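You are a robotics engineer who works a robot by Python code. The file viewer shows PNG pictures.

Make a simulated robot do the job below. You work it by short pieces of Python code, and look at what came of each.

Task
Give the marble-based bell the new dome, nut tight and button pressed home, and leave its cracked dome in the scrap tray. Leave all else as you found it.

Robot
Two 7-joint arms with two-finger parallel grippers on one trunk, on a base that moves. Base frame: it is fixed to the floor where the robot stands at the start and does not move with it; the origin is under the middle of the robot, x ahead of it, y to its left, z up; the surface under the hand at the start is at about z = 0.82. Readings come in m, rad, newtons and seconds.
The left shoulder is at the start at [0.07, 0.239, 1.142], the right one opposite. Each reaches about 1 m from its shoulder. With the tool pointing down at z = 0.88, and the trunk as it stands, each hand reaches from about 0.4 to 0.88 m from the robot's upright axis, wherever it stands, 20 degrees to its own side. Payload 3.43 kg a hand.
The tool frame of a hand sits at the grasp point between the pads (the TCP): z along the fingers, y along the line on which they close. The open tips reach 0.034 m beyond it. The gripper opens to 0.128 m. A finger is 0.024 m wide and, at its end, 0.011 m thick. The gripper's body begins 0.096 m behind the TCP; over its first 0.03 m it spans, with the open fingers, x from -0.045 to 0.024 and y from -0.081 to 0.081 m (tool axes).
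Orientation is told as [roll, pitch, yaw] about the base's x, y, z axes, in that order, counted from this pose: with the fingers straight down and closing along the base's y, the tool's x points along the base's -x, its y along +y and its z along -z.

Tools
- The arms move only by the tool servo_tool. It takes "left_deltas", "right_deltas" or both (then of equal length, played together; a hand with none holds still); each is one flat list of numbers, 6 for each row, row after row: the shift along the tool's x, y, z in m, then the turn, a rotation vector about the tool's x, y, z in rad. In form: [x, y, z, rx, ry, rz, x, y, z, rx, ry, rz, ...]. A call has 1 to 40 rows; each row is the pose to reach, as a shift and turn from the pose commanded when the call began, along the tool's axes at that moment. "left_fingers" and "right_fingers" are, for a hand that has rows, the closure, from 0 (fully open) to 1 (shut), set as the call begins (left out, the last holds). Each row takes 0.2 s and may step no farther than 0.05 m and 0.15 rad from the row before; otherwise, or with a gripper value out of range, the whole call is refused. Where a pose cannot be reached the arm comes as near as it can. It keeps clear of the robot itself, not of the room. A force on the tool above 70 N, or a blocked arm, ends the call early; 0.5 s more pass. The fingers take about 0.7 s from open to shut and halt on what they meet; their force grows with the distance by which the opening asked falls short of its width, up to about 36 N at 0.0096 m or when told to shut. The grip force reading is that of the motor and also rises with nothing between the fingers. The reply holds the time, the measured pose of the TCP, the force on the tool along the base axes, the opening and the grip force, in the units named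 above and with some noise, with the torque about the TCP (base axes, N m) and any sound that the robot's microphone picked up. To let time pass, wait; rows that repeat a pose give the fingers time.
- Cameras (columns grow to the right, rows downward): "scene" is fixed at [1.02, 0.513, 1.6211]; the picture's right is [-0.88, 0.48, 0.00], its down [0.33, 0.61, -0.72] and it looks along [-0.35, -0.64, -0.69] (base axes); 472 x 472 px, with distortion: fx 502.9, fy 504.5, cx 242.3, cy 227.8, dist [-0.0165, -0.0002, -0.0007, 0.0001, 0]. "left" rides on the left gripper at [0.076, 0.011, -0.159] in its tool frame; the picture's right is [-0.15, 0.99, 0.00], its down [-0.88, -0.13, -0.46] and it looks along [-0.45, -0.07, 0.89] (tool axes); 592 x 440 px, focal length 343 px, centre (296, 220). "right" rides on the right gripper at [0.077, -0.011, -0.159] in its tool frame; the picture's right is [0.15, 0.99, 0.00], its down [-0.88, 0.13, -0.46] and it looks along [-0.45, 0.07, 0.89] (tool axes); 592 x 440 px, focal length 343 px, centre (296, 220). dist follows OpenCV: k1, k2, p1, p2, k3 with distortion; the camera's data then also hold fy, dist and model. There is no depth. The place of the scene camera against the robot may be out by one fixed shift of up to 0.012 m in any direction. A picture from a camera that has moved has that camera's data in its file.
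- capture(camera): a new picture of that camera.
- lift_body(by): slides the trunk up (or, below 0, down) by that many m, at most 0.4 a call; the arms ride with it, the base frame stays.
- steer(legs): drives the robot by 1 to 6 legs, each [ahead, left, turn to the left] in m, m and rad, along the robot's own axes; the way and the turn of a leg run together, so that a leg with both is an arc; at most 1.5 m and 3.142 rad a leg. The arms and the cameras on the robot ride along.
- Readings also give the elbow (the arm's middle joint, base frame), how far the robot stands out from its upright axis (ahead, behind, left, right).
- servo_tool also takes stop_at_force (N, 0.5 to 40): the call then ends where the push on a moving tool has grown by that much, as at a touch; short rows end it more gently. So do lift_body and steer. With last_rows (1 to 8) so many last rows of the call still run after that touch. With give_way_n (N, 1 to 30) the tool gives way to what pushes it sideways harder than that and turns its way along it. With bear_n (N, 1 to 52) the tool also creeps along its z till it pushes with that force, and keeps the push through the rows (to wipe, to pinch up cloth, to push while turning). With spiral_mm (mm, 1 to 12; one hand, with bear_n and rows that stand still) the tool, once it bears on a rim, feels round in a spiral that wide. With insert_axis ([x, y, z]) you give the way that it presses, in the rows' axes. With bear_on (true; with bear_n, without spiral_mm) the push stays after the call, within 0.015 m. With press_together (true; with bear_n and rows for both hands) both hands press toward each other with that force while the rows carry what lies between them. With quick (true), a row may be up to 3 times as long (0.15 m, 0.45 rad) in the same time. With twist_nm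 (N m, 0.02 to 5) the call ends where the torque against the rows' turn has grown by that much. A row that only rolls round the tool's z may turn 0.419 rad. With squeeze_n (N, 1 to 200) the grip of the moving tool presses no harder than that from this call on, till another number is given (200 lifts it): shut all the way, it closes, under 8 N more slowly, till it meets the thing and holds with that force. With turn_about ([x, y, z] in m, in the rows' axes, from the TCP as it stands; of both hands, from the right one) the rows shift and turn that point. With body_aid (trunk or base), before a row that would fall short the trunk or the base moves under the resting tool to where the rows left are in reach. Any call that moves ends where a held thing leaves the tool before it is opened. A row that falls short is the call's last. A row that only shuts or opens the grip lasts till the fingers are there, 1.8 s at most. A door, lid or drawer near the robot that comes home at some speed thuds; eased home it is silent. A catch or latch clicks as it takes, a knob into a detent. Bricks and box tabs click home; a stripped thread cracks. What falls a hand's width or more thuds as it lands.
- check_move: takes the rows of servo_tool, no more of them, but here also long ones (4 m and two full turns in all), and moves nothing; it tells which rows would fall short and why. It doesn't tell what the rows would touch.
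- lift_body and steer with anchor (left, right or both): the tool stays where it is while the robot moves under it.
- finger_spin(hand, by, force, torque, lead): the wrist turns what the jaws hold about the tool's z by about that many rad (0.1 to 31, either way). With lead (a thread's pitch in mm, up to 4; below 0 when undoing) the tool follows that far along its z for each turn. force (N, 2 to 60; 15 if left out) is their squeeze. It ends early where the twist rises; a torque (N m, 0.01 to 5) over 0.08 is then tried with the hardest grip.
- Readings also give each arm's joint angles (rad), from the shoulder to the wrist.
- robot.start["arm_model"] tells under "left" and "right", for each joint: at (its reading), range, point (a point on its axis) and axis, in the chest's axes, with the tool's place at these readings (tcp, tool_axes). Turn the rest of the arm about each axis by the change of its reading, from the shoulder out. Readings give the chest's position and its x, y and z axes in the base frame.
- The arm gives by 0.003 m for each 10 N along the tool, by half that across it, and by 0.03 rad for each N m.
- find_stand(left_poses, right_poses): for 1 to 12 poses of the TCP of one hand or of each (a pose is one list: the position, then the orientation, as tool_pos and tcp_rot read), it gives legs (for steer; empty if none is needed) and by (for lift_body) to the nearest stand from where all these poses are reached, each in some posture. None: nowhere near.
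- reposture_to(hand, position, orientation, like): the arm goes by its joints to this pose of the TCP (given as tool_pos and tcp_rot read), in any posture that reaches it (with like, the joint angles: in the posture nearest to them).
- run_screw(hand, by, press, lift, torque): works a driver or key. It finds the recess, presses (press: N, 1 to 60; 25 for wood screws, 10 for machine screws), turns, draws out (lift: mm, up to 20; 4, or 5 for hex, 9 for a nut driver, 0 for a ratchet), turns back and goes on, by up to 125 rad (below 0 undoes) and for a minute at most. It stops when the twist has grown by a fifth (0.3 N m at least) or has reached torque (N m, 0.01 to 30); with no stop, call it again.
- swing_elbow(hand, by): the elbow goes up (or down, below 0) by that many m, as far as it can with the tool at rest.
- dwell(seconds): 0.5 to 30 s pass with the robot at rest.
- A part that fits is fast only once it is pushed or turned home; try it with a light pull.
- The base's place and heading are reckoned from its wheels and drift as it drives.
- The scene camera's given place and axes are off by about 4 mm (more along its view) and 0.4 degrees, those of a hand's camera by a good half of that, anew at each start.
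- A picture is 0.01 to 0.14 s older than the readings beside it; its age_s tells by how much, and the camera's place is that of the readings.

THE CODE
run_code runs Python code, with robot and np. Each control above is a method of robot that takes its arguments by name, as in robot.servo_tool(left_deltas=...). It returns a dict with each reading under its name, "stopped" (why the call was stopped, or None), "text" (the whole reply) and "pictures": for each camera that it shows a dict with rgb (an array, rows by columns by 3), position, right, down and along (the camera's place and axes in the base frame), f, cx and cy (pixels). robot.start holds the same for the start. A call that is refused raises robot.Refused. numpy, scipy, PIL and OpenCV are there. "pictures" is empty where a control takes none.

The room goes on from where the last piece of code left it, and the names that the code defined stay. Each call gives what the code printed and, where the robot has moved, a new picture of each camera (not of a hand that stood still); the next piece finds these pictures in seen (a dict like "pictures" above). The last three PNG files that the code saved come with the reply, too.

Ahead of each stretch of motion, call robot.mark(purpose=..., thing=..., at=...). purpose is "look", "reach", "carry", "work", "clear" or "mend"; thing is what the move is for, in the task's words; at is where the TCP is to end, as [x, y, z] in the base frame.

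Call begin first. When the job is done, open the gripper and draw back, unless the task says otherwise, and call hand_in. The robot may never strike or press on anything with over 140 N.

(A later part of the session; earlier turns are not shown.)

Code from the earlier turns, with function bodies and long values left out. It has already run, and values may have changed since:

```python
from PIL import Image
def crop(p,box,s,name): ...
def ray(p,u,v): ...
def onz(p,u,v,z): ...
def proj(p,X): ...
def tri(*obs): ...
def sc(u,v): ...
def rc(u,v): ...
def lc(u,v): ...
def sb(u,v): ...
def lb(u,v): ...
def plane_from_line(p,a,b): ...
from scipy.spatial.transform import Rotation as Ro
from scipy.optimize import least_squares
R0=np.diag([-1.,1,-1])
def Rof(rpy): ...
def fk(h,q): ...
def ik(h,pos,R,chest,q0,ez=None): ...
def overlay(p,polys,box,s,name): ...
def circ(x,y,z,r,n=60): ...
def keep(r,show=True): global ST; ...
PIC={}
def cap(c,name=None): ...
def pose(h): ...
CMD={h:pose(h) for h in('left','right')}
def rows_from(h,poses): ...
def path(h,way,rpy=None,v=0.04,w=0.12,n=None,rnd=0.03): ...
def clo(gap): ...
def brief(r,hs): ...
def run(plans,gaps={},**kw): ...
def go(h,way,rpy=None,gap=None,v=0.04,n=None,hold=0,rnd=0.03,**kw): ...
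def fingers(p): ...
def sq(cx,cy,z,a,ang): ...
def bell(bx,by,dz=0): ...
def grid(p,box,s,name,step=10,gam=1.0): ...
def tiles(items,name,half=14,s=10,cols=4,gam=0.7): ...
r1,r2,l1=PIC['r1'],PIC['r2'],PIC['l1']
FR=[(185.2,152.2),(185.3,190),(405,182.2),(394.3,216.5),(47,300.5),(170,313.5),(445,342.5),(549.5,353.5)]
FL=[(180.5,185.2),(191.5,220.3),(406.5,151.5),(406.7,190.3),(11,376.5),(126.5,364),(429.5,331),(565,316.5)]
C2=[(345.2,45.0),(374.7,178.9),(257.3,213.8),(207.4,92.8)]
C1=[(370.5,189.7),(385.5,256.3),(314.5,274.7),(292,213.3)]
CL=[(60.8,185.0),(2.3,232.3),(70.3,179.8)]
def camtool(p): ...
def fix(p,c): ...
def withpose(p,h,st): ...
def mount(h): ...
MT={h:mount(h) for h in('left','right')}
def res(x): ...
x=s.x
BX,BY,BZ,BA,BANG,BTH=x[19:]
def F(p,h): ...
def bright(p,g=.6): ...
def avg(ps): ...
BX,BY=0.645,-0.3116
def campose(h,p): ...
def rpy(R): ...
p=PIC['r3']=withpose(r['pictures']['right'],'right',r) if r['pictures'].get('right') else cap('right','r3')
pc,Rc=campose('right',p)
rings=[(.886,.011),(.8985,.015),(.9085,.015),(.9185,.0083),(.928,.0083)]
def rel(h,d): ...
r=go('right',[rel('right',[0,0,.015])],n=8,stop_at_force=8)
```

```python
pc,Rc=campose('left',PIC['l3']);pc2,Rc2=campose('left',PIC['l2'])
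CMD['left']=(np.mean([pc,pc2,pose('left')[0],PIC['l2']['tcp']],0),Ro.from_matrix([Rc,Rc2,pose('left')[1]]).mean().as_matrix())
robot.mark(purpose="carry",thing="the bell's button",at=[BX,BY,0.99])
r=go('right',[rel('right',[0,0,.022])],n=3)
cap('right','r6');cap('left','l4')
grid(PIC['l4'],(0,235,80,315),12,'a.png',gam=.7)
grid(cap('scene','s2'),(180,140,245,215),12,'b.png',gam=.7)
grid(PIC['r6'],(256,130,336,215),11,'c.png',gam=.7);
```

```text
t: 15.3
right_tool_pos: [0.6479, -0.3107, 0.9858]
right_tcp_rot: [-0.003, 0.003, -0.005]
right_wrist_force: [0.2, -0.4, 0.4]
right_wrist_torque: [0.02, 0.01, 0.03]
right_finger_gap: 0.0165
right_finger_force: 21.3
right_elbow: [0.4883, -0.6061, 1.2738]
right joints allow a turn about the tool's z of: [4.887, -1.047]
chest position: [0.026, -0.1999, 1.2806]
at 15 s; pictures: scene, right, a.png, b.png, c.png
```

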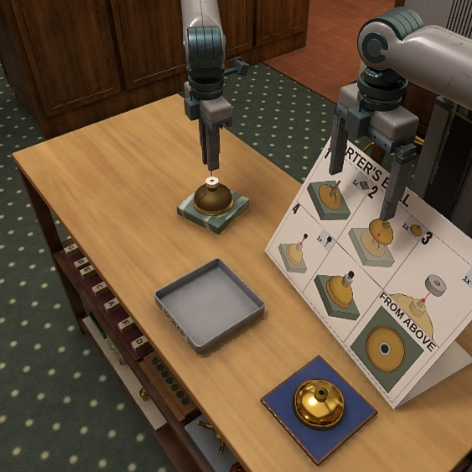

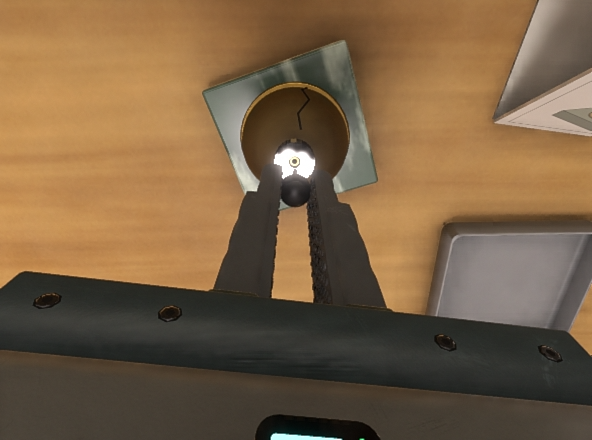

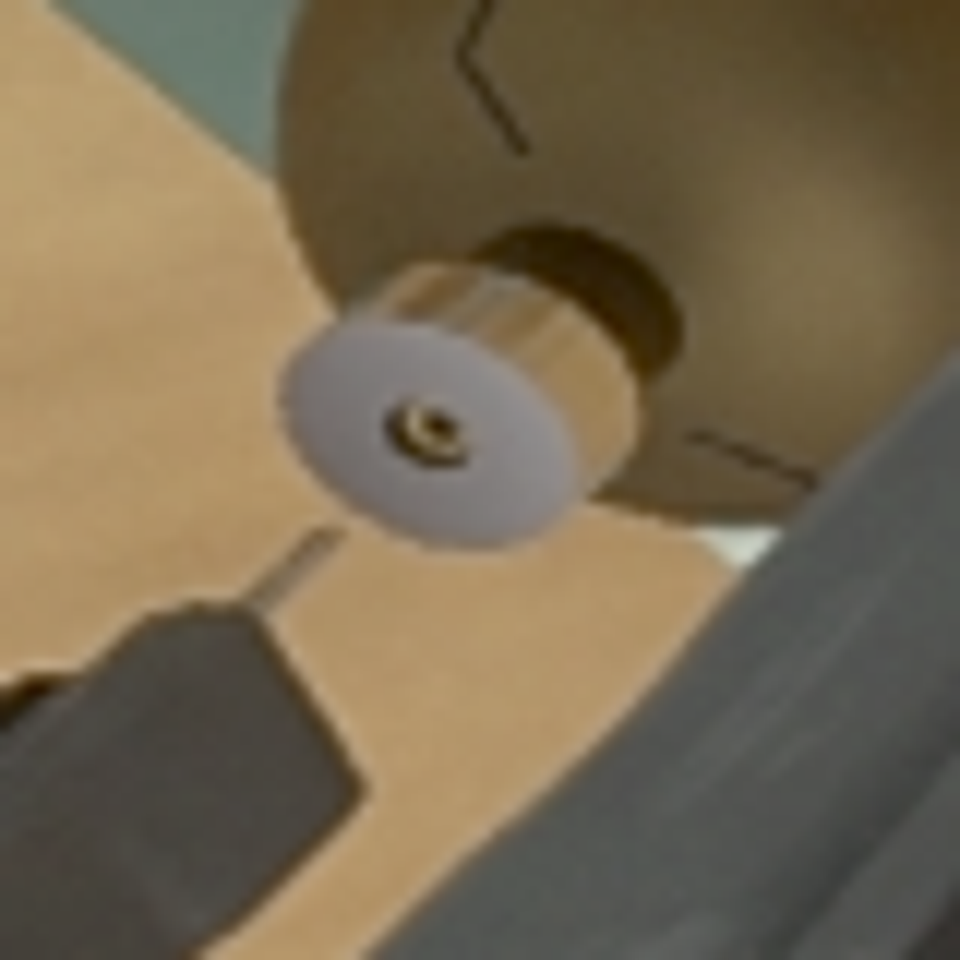

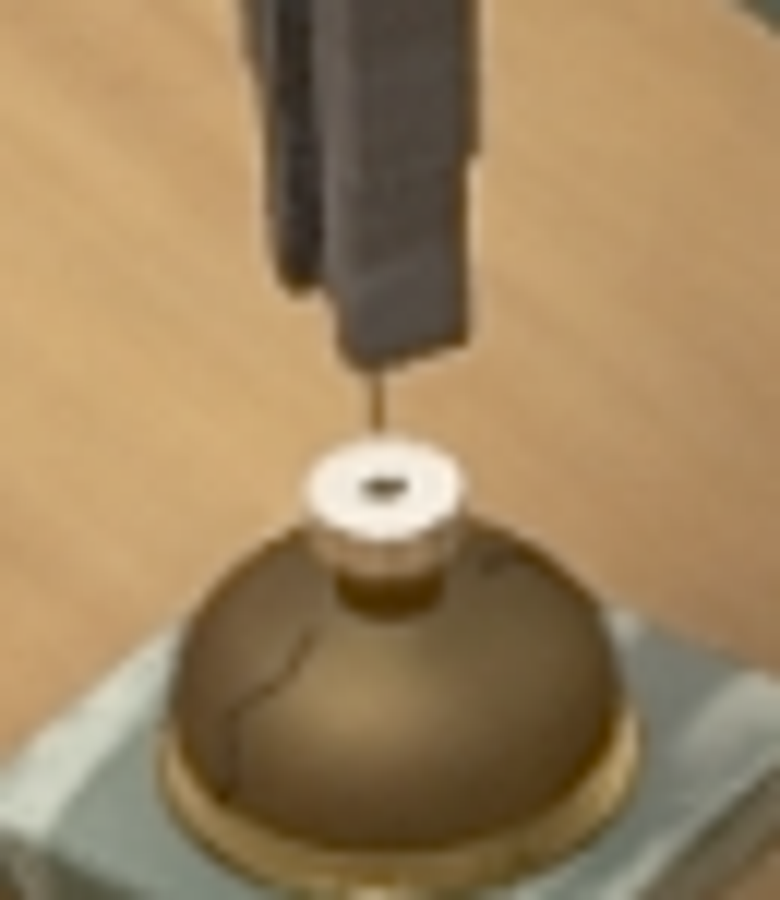

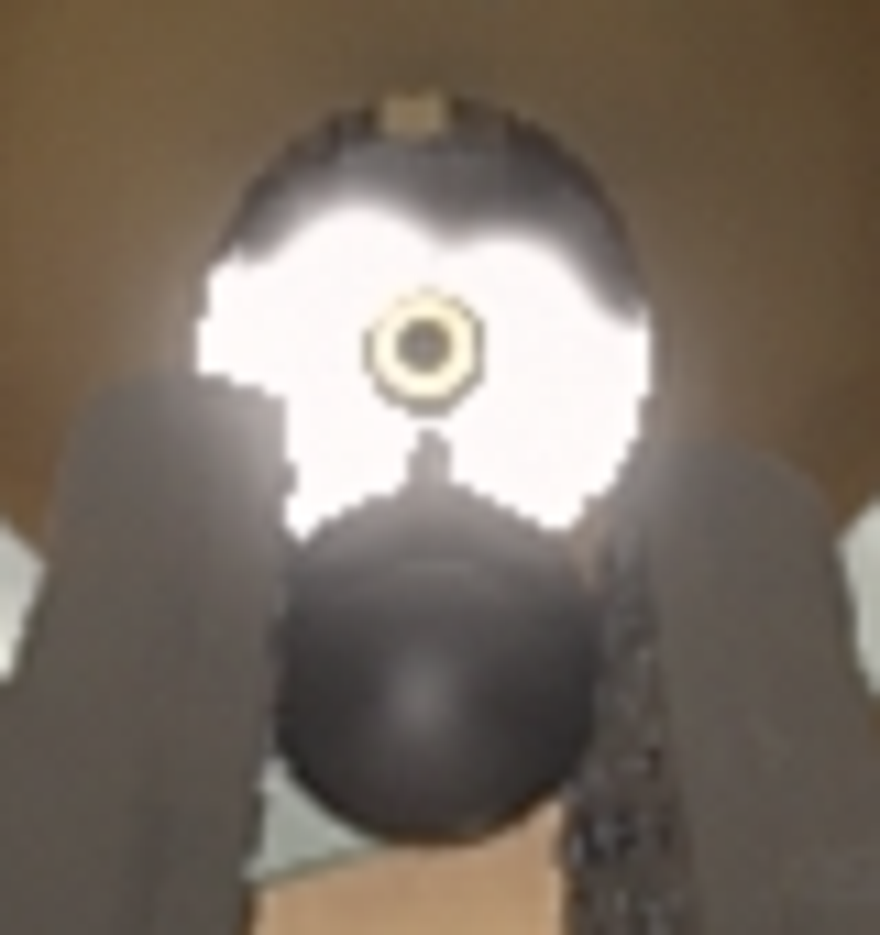

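```python
print('stem tip',tri((F(PIC['l4'],'left'),335/12-.5,235+535/12-.5),(F(PIC['r6'],'right'),256+430/11-.5,130+447/11-.5)))
print('post',tri((F(PIC['l4'],'left'),432/12-.5,235+428/12-.5),(F(PIC['r6'],'right'),256+425/11-.5,130+346/11-.5)))
robot.mark(purpose="reach",thing="the bell's nut",at=[BX,BY,0.934])
pr=path('right',[[0.58,-0.57,1.03]],[0,0,0],n=13)
pl=path('left',[[0.635,-0.27,1.03],[BX,BY,0.975]],[0,0,0],n=13,rnd=0.05)
print(robot.check_move(left_deltas=rows_from('left',pl),right_deltas=rows_from('right',pr))['text'])
r=run({'left':pl,'right':pr},{'left':0.05})
p=cap('left','l5');cap('right','r7')
pc,Rc=campose('left',p);print(pc,rpy(Rc))
overlay(bright(F(p,'left')),[circ(BX,BY,z,r_) for z,r_ in [(.8985,.015),(.9085,.015),(.908,.0035)]]+[sq(BX,BY,BZ,BA,BANG)],(190,30,410,240),5,'a.png')
```

```text
stem tip (array([ 0.6466, -0.3106,  0.9225]), [0.0005, 0.0005])
post (array([ 0.6451, -0.3112,  0.9064]), [0.0004, 0.0004])
every row is in reach
t: 19.1
left_tool_pos: [0.6441, -0.3154, 0.9768]
left_tcp_rot: [0.002, 0.002, 0.005]
left_wrist_force: [0.7, 0.2, 0.1]
left_wrist_torque: [0.0, -0.01, 0.0]
left_finger_gap: 0.0503
left_finger_force: 0.1
left_elbow: [0.5148, 0.002, 1.2456]
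right_tool_pos: [0.5799, -0.5684, 1.0294]
right_tcp_rot: [-0.003, 0.003, -0.005]
right_wrist_force: [0.2, 1.1, -0.4]
right_wrist_torque: [-0.03, 0.01, -0.05]
right_finger_gap: 0.0165
right_finger_force: 21.5
right_elbow: [0.3306, -0.7953, 1.2954]
left joints allow a turn about the tool's z of: [1.047, -4.887]
right joints allow a turn about the tool's z of: [5.236, -0.698]
chest position: [0.0267, -0.2024, 1.2831]
[ 0.6452 -0.316   0.9759] [-0.0007  0.0024  0.0046]
at 19 s; pictures: scene, right, left, a.png
```

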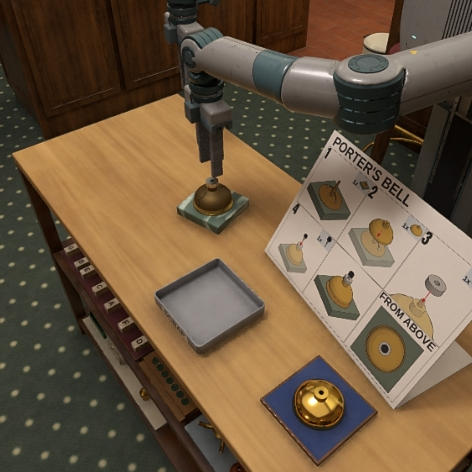

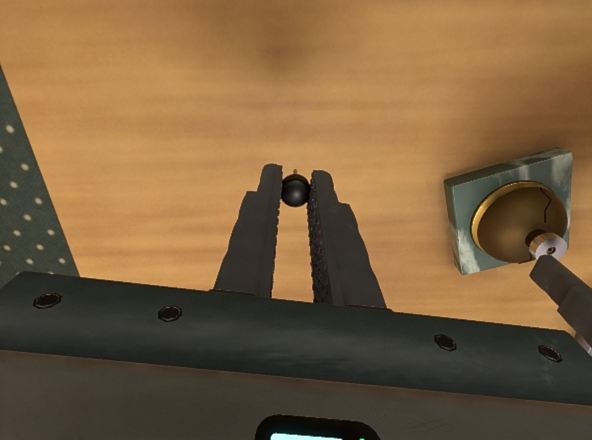

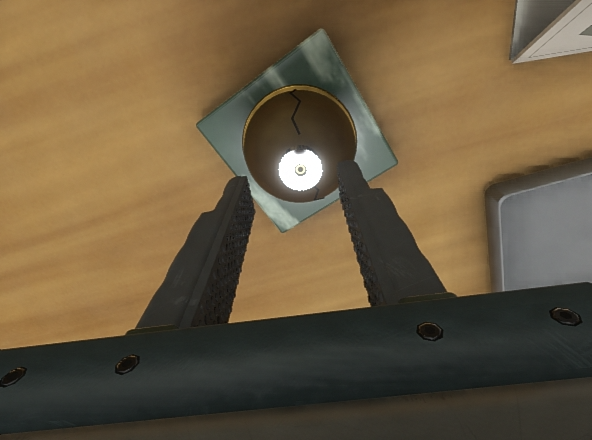

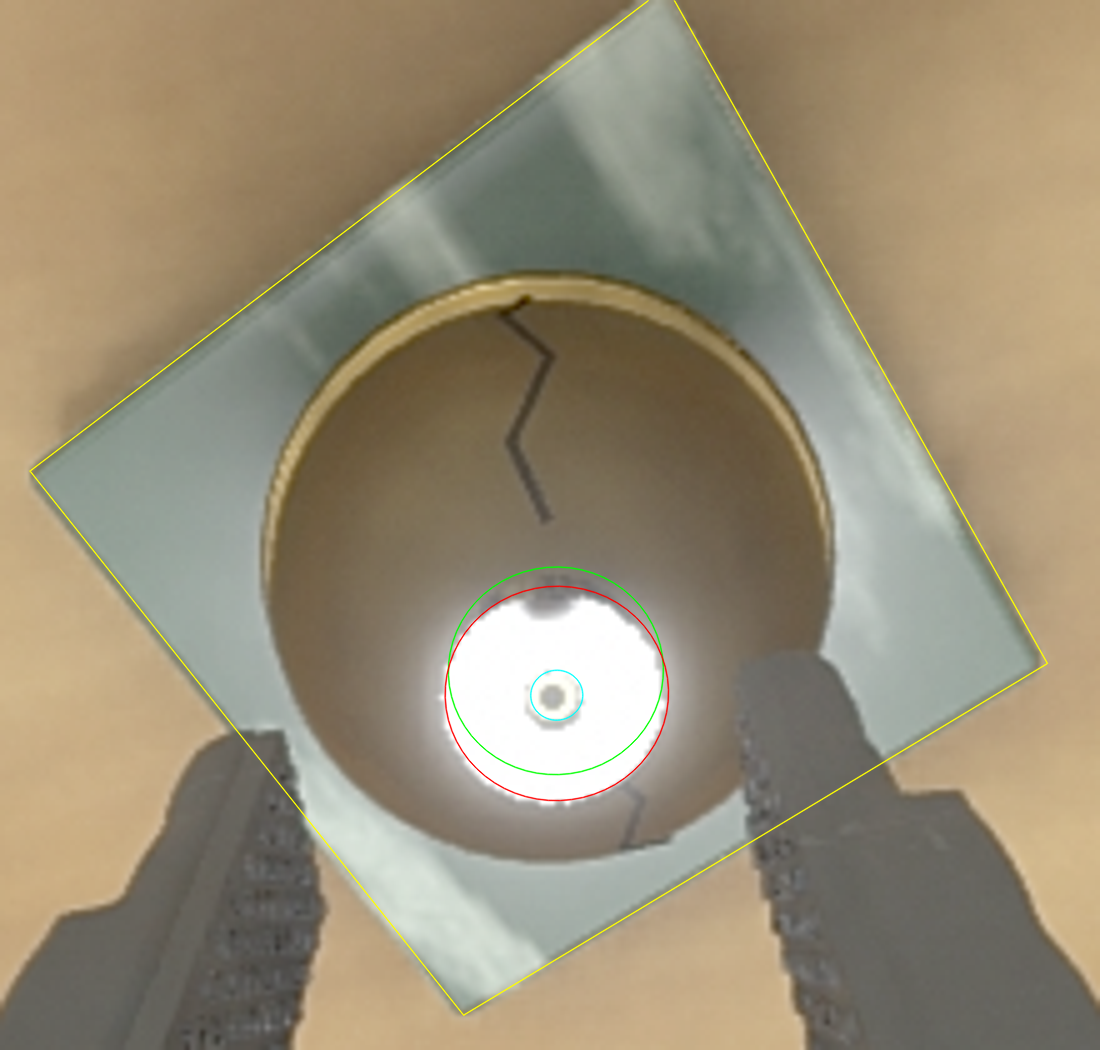

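```python
from scipy.ndimage import map_coordinates,gaussian_filter
def edge_pts(p,A,B,n=25,w=3.0,t0=.06,t1=.94):
    im=gaussian_filter(p['rgb'].astype(float),(0.6,0.6,0))
    ch=(im[...,0]-im[...,1])/(im[...,0]+im[...,1]+20)
    A=np.array(A);B=np.array(B);d=(B-A)/np.linalg.norm(B-A);nn=np.array([-d[1],d[0]]);out=[]
    ss=np.arange(-w,w+.01,.1)
    for t in np.linspace(t0,t1,n):
        c=A+t*(B-A);pr=np.mean([map_coordinates(ch,[(c+k*d)[1]+ss*nn[1],(c+k*d)[0]+ss*nn[0]],order=1) for k in(-1,0,1)],0)
        g=np.abs(np.gradient(gaussian_filter(pr,4)));out.append(c+nn*ss[np.argmax(g)])
    return np.array(out)
Q=sq(BX,BY,BZ,BA,BANG)[[1,0,3,2]]
items=[]
for k,h in(('l5','left'),('r7','right'),('r6','right')):
    uv=proj(F(PIC[k],h),Q)
    items+=[(PIC[k],*u) for u in uv]
for k,h in(('l5','left'),('r7','right'),('r6','right'),('l4','left')):
    items+=[(PIC[k],*proj(F(PIC[k],h),[BX,BY,.9075])[0])]
tiles(items,'a.png',half=12,s=12)
grid(PIC['r7'],(430,140,592,350),5,'b.png',gam=.7);
```

```text
at 19 s; pictures: a.png, b.png
```

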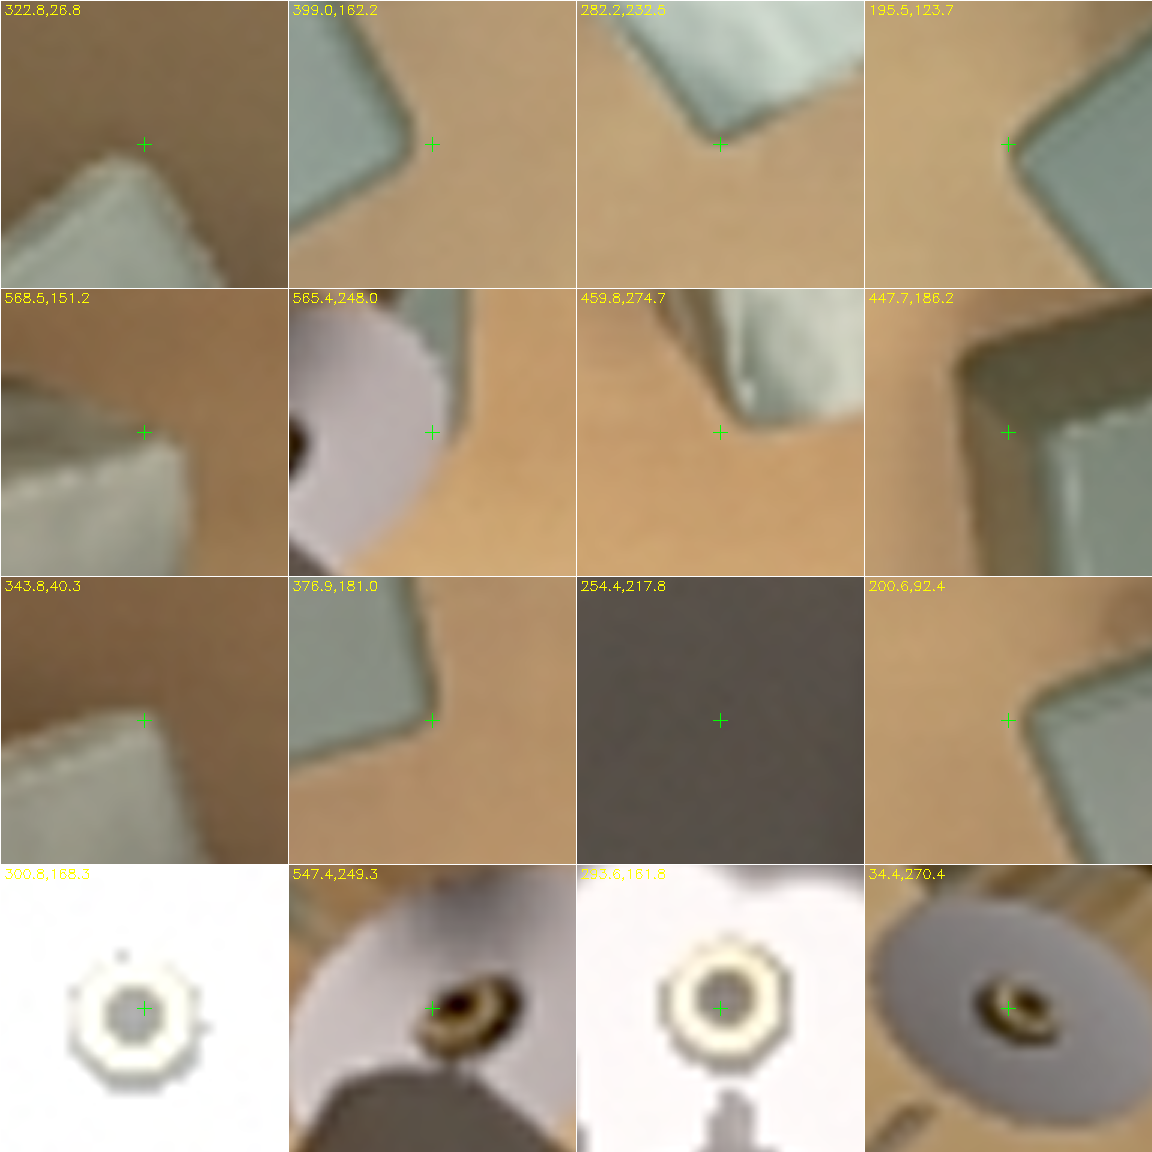

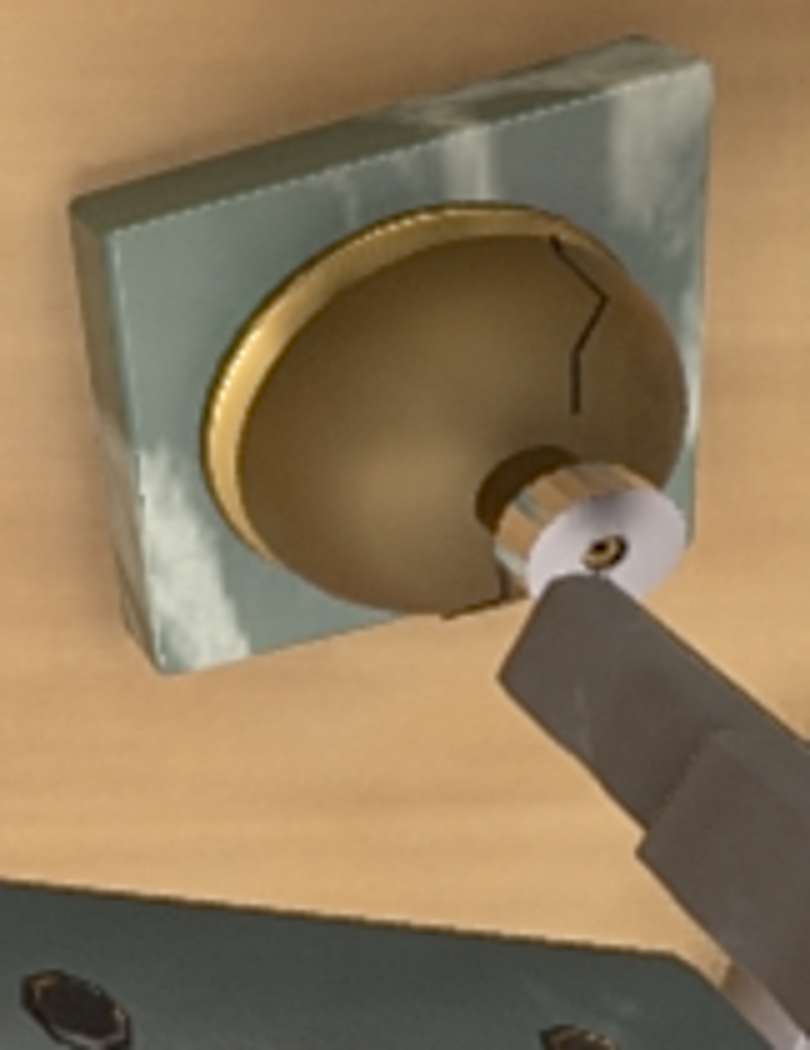

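```python
OBS={'r1':('right',dict(zip(range(4),C1))),'r2':('right',dict(zip(range(4),C2))),
 'l1':('left',{0:CL[0],3:CL[1],4:CL[2]}),'l4':('left',{0:(59.9,184.8),3:(1.3,232.3),5:(35.6,270.2)}),
 'l5':('left',{0:(322.2,27.3),1:(398.1,162.7),2:(281.8,232.8),3:(195.2,124.8),5:(299.9,168.8)}),
 'r7':('right',{0:(572.2,152.0),2:(461.5,274.7),3:(451.0,186.2),5:(549.6,249.2),6:(443.0,180.2)}),
 'r6':('right',{0:(345.1,39.5),1:(377.7,181.5),3:(201.2,92.3),5:(294.0,161.0)})}
KS=list(OBS)
def res2(x):
    cr,cl=x[:6],x[6:12];sx,sy1,sy2,sz,gx,fw,fz=x[12:19];bx,by,bz,a,ang,th,pz=x[19:26]
    g=.064+gx
    T=np.array([[fw,-g,fz],[-fw,-g,fz],[fw,g,fz],[-fw,g,fz],[sx,-sy2,sz],[sx,-sy1,sz],[sx,sy1,sz],[sx,sy2,sz]])
    r=[*((proj(fix(MT['right'],cr),T)-.5-FR).ravel()/.4),*((proj(fix(MT['left'],cl),T)-.5-FL).ravel()/.4)]
    Q=sq(bx,by,bz,a,ang)[[1,0,3,2]];Q=np.vstack([Q,Q[0]-[0,0,th],[bx,by,pz],Q[3]-[0,0,th]])
    for i,k in enumerate(KS):
        h,o=OBS[k];e=x[26+6*i:32+6*i]
        r+=[*((proj(fix(fix(PIC[k],cr if h=='right' else cl),e),Q[list(o)])-.5-np.array(list(o.values()))).ravel()/.4)]
        r+=[*(e[:3]/.0007),*(e[3:]/.002)]
    for c in(cr,cl): r+=[*(c[:3]/[.0025,.0025,.004]),*(c[3:]/.004)]
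    r+=[(fz-.034)/.0005,(fw-.012)/.001,gx/.002]
    return np.array(r)
s=least_squares(res2,np.r_[x,.908,np.zeros(6*len(KS))],x_scale=1e-3);x2=s.x
sd=np.sqrt(np.diag(np.linalg.inv(s.jac.T@s.jac)))
print(x2[:6],x2[6:12],x2[12:19],x2[19:26],sep='\n');print(sd[:26]);print(np.abs(s.fun).max(),np.mean(s.fun**2))
CAL={'right':x2[:6].copy(),'left':x2[6:12].copy()};BX,BY,BZ,BA,BANG,BTH,PZ=x2[19:26]
p=PIC['l5'];Rl=Rof(p['rot']);g=p['gap']/2
fl=[np.array([[.012,-yy,-.0],[.012,-yy,.034],[-.012,-yy,.034],[-.012,-yy,0]])@Rl.T+p['tcp'] for yy in(g,g+.011)]
overlay(bright(F(fix(PIC['r7'],x2[26+30:32+30]),'right')),[circ(BX,BY,PZ-.009,.015),circ(BX,BY,PZ+.001,.015),circ(BX,BY,PZ-.0215,.011)]+fl,(510,215,592,310),11,'a.png')
```

```text
[-0.0009  0.0001 -0.0027 -0.0018  0.0017  0.0059]
[ 0.0018 -0.0016  0.0045  0.0014  0.0017  0.0004]
[ 0.0238  0.0295  0.0538 -0.1068  0.0016  0.0118  0.0339]
[ 0.6446 -0.3112  0.8439  0.1235  0.4531  0.0201  0.9089]
[0.0003 0.0005 0.0025 0.0018 0.0012 0.0008 0.0003 0.0005 0.0024 0.0018
 0.0012 0.0008 0.0008 0.0005 0.001  0.0018 0.0008 0.0002 0.0005 0.001
 0.0004 0.0023 0.0004 0.0015 0.0007 0.0023]
1.4838203745590195 0.3401323115074681
at 19 s; pictures: a.png
```

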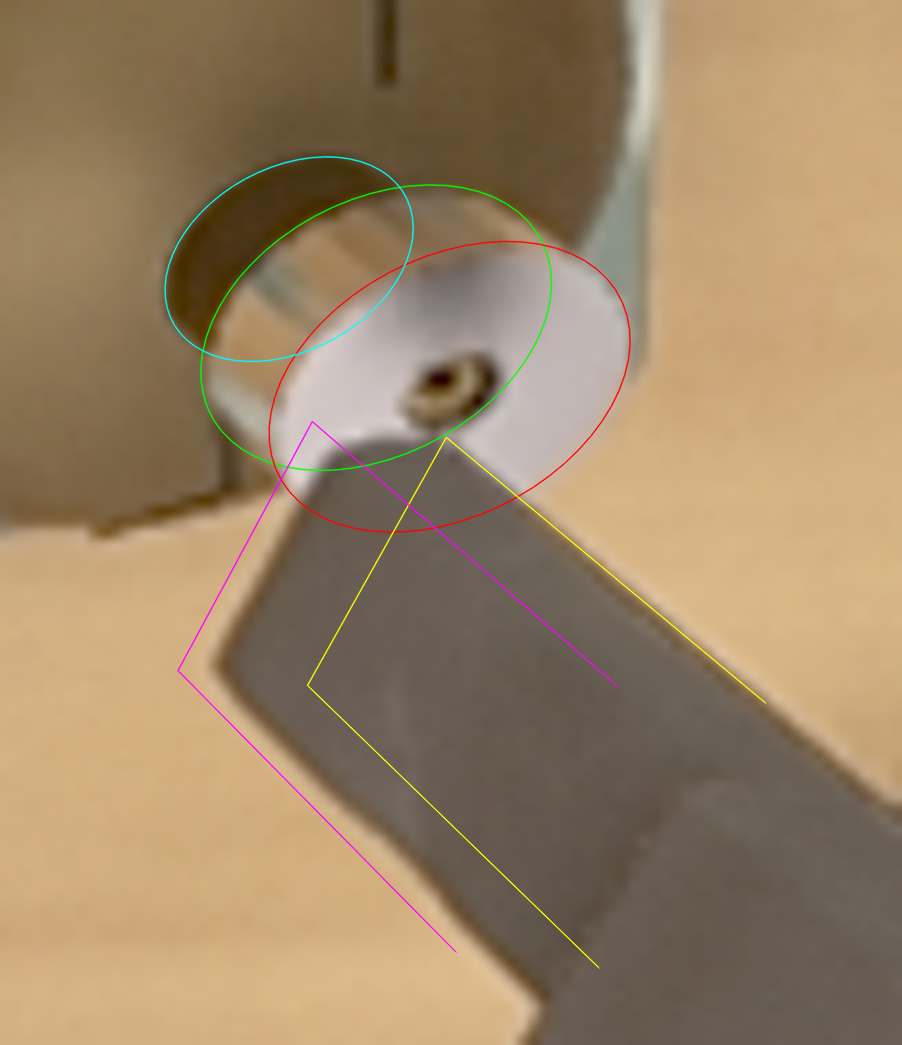

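```python
MT={h:mount(h) for h in('left','right')} if False else MT
def TC(h,p=None):
    q=F(MT[h],h)
    if p is not None: q['rgb']=p['rgb']
    return q
def est(h,p):
    pc,Rc=campose(h,p);return (pc+p['tcp'])/2,Ro.from_matrix([Rc,Rof(p['rot'])]).mean().as_matrix()
CMD['left']=est('left',PIC['l5']);pe,Re=CMD['left']
pt=onz(TC('left'),299.9,168.8,pe[2]-PZ);W=pe+Re@pt;print(pt,W)
robot.mark(purpose="reach",thing="the bell's nut",at=[W[0],W[1],0.9355])
r=go('left',[[W[0],W[1],0.9355]],[0,0,0],gap=0.042,v=0.015)
p=cap('left','l6');cap('right','r8');print(est('left',p)[0],rpy(est('left',p)[1]))
overlay(TC('left',p),[circ(0,0,.025,.015),circ(0,0,.0265,.0035),circ(0,0,.035,.015)],(246,140,346,230),10,'a.png')
grid(PIC['r8'],(480,190,592,310),8,'b.png',gam=.7);
```

```text
[0.0001 0.0039 0.0675] [ 0.6444 -0.3118  0.9089]
t: 20.3
left_tool_pos: [0.6422, -0.3096, 0.9354]
left_tcp_rot: [-0.001, -0.004, -0.003]
left_wrist_force: [-0.4, -0.1, -0.1]
left_wrist_torque: [-0.01, -0.03, 0.02]
left_finger_gap: 0.0422
left_finger_force: 0.0
left_elbow: [0.5129, 0.0058, 1.2197]
left joints allow a turn about the tool's z of: [1.047, -4.887]
chest position: [0.0267, -0.2026, 1.2831]
[ 0.6419 -0.3098  0.9353] [-0.0011 -0.0041 -0.0025]
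at 20 s; pictures: scene, left, a.png, b.png
```

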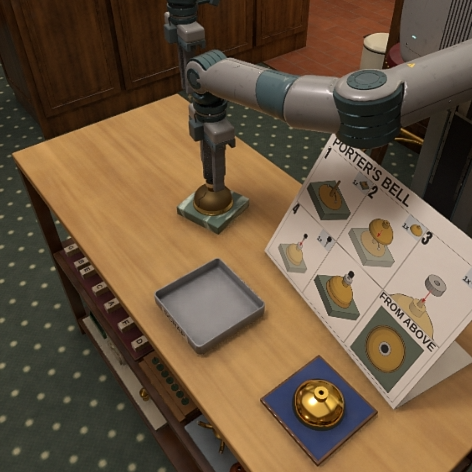

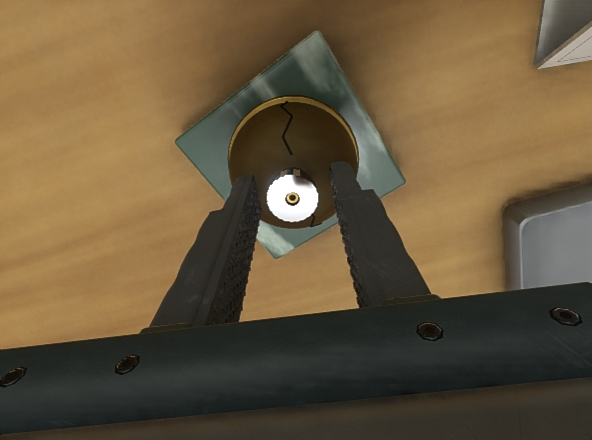

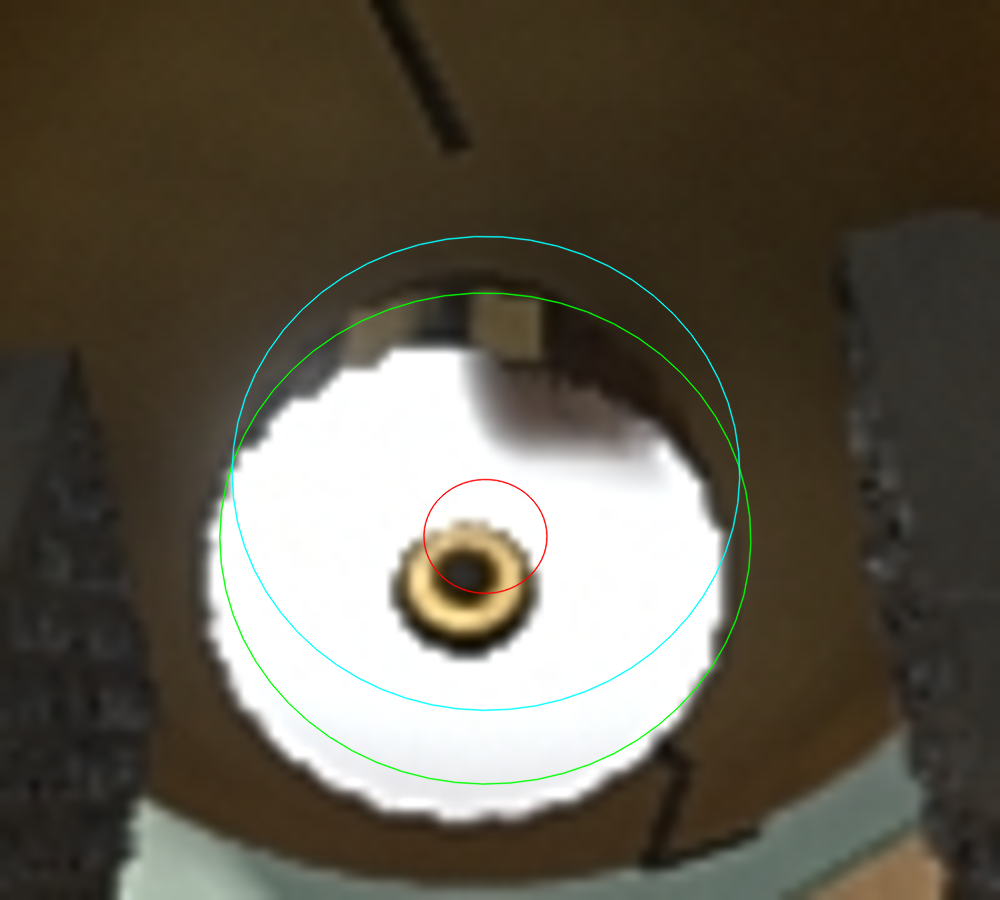

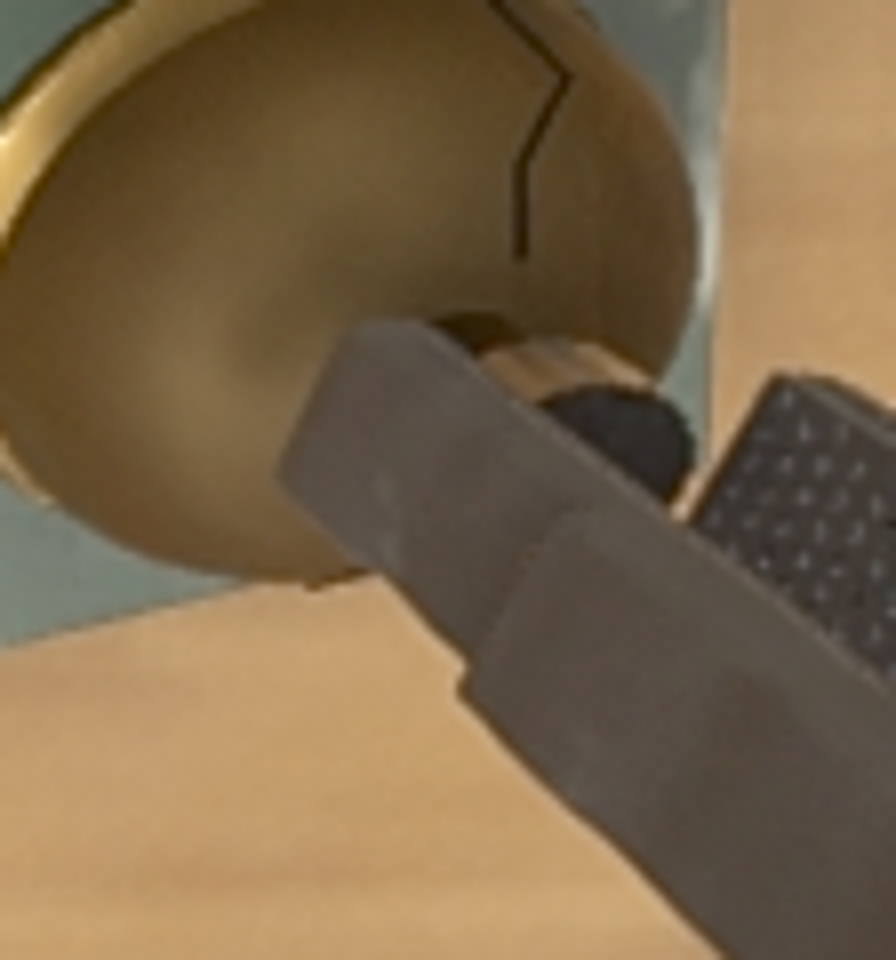

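```python
def post_px(p,u,v,rad=3.2):
    g=p['rgb'].astype(float).mean(2)
    for it in range(6):
        xs,ys=np.meshgrid(np.arange(-rad,rad+.01,.2),np.arange(-rad,rad+.01,.2));m=xs**2+ys**2<=rad**2
        val=map_coordinates(g,[v+ys[m],u+xs[m]],order=1);w=np.clip(np.percentile(val,70)-val,0,None)
        u+=(w*xs[m]).sum()/w.sum();v+=(w*ys[m]).sum()/w.sum()
    return u,v
uv=post_px(p,292,197);pt=onz(TC('left'),*uv,.0265);print(uv,pt)
r=go('left',[rel('left',[-pt[0],pt[1],0])],gap=0,n=1,hold=5,squeeze_n=20)
p=cap('left','l7');print(est('left',p)[0],rpy(est('left',p)[1]))
uv=post_px(p,294,193.5);print(uv,onz(TC('left'),*uv,.0265))
overlay(TC('left',p),[circ(0,0,.025,.015),circ(0,0,.0265,.0035),circ(0,0,.035,.015)],(246,140,346,230),10,'a.png')
```

```text
(np.float64(292.18434170953947), np.float64(197.32531619431336)) [-0.0024 -0.0014  0.0265]
t: 21.6
left_tool_pos: [0.6436, -0.3116, 0.935]
left_tcp_rot: [0.001, 0.002, -0.004]
left_wrist_force: [1.1, -0.7, 1.6]
left_mean force: [-0.07, -0.8, 0.12]
left_wrist_torque: [0.05, -0.04, 0.02]
left_finger_gap: 0.0276
left_finger_force: 16.8
left_elbow: [0.5104, 0.0014, 1.2162]
left joints allow a turn about the tool's z of: [1.047, -4.887]
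chest position: [0.0268, -0.2027, 1.2831]
[ 0.6434 -0.3111  0.9356] [ 0.0021  0.0013 -0.0026]
(np.float64(294.64834202210443), np.float64(192.59784941523057)) [0.0003 0.0004 0.0265]
at 22 s; pictures: scene, left, a.png
```

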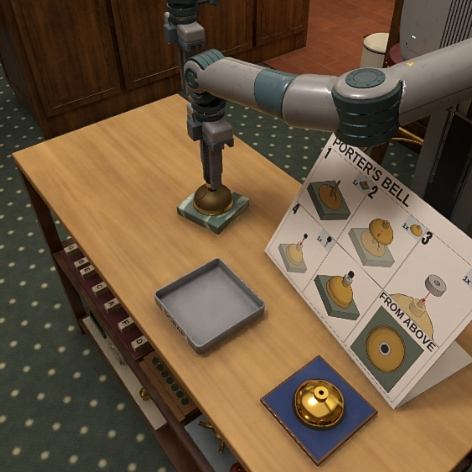

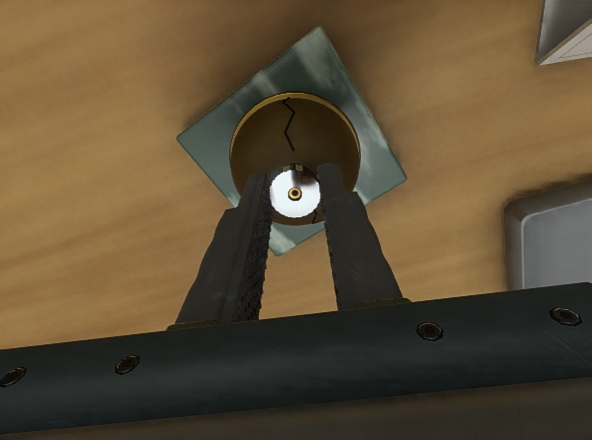

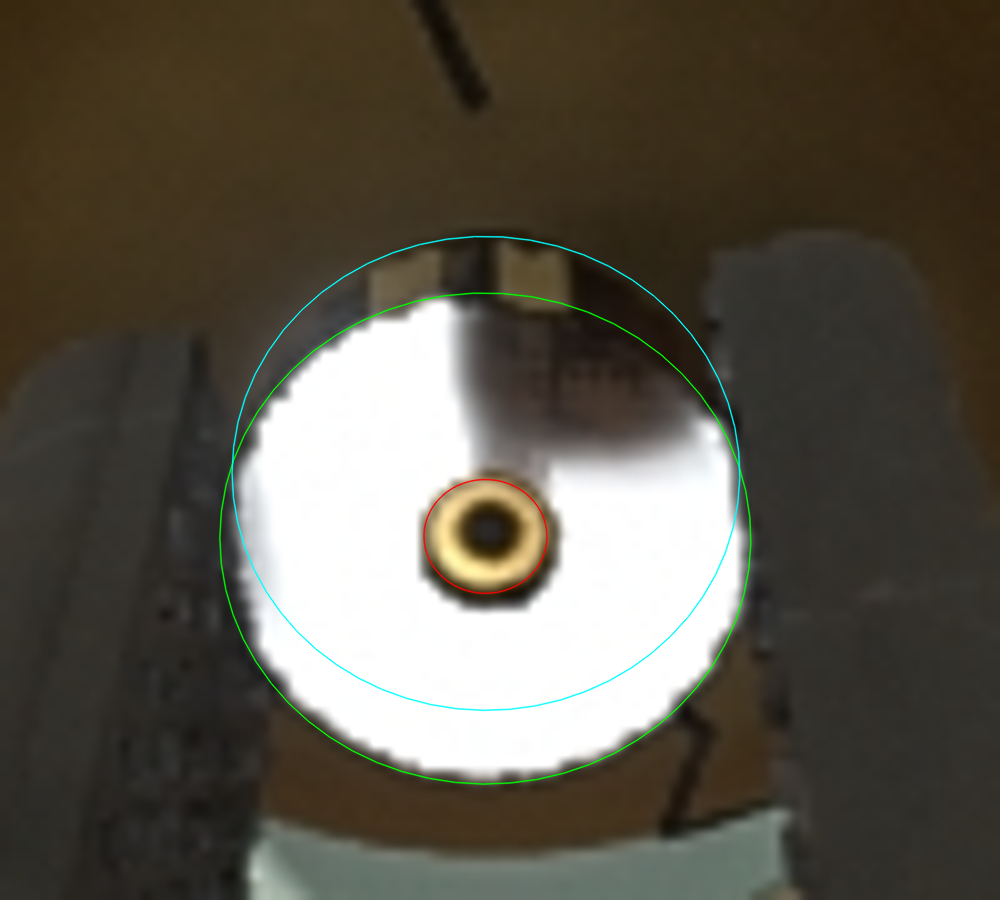

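```python
NUT_CMD=CMD['left'];NUT_EST=est('left',PIC['l7'])
cap('right','r9');cap('scene','s3')
robot.mark(purpose="work",thing="the bell's nut",at=[0.644,-0.3113,0.9355])
r=go('left',[rel('left',[0,0,0.0001])],[0,0,0.35],n=5,hold=2,twist_nm=0.5)
cap('right','r10')
def pair(a,b,box,s,name,gam=.7):
    ims=[grid(q,box,s,name,gam=gam) for q in(a,b)];Image.fromarray(np.hstack(ims)).save(name)
pair(PIC['r9'],PIC['r10'],(432,130,592,310),4,'a.png')
```

```text
t: 23.1
left_tool_pos: [0.6452, -0.3107, 0.9363]
left_tcp_rot: [0.0, 0.001, 0.344]
left_wrist_force: [0.7, -4.0, -0.5]
left_mean force: [0.09, -2.88, 0.42]
left_wrist_torque: [-0.01, 0.01, -0.01]
left_finger_gap: 0.0271
left_finger_force: 19.6
left_elbow: [0.5119, 0.0001, 1.2168]
left joints allow a turn about the tool's z of: [1.396, -4.538]
chest position: [0.0257, -0.2036, 1.283]
at 23 s; pictures: scene, left, a.png
```

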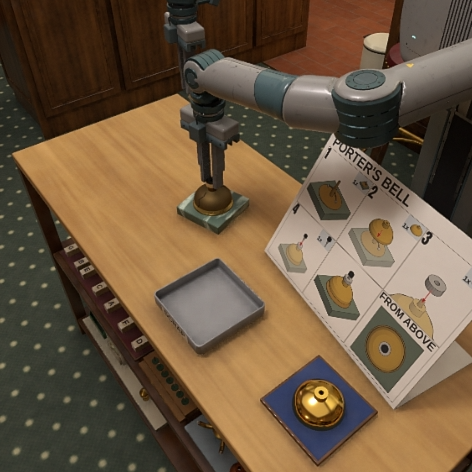

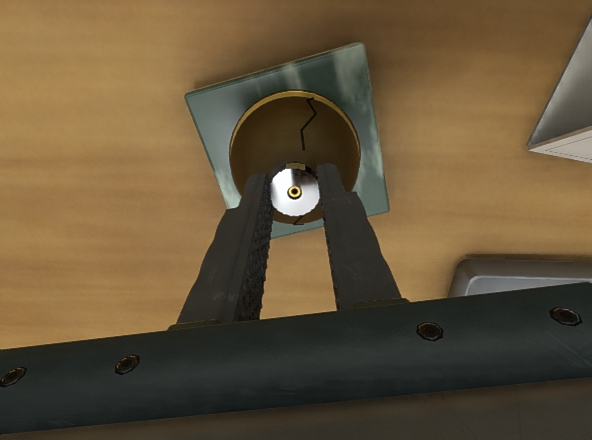

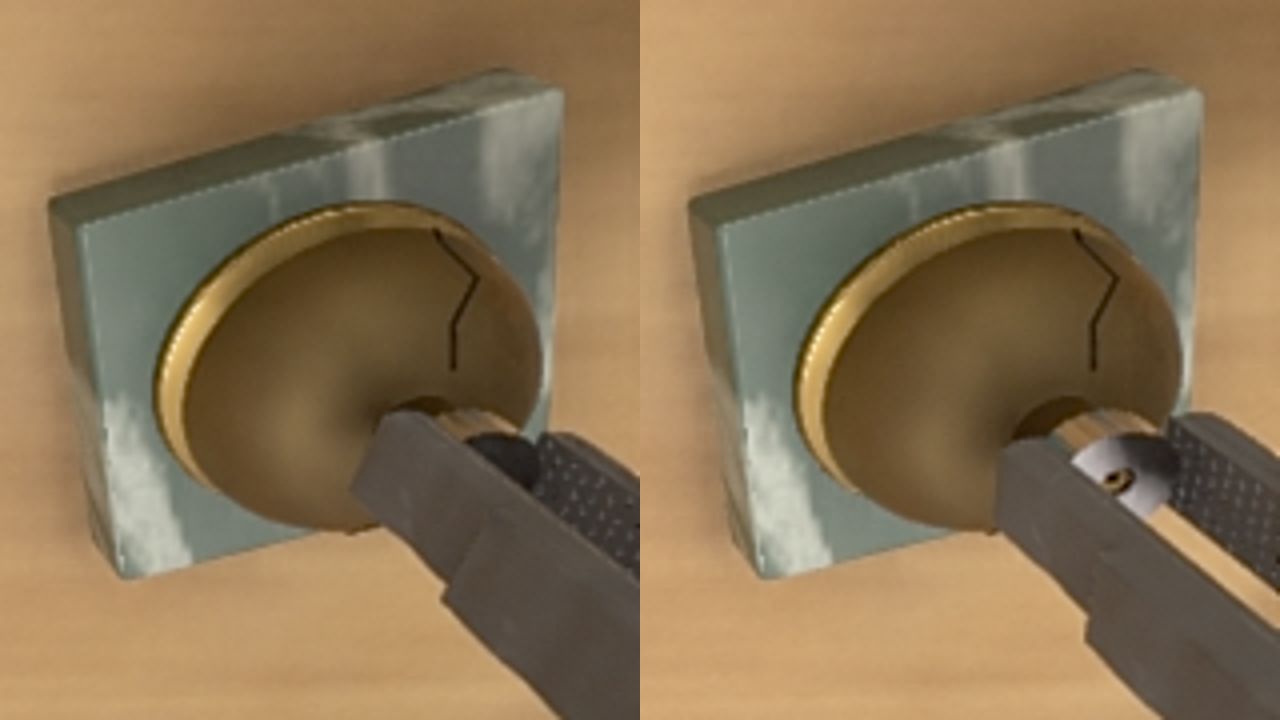

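```python
r=robot.finger_spin(hand='left',by=-6.3,force=15,lead=-1.25);keep(r,False);brief(r,['left'])
cap('right','r11');p=cap('left','l8');print(est('left',p)[0],rpy(est('left',p)[1]))
pair(PIC['r7'],PIC['r11'],(492,170,592,300),6.5,'a.png')
overlay(TC('left',p),[circ(0,0,.025,.015),circ(0,0,.0265,.0035),circ(0,0,.035,.015)],(246,140,346,230),10,'b.png')
```

```text
t: 38.5
left_tool_pos: [0.6458, -0.3102, 0.9383]
left_tcp_rot: [0.001, 0.008, -2.783]
left_wrist_force: [0.0, 0.0, -0.5]
left_mean force: [0.33, -0.37, -1.21]
left_wrist_torque: [-0.01, 0.01, -0.02]
left_finger_gap: 0.0423
left_finger_force: 0.0
left_elbow: [0.5093, 0.0031, 1.1915]
chest position: [0.0258, -0.2031, 1.283]
fingers rolled: -6.301
strokes: 3
[ 0.6473 -0.3111  0.9386] [ 0.0016  0.0075 -2.7827]
at 38 s; pictures: scene, left, a.png, b.png
```

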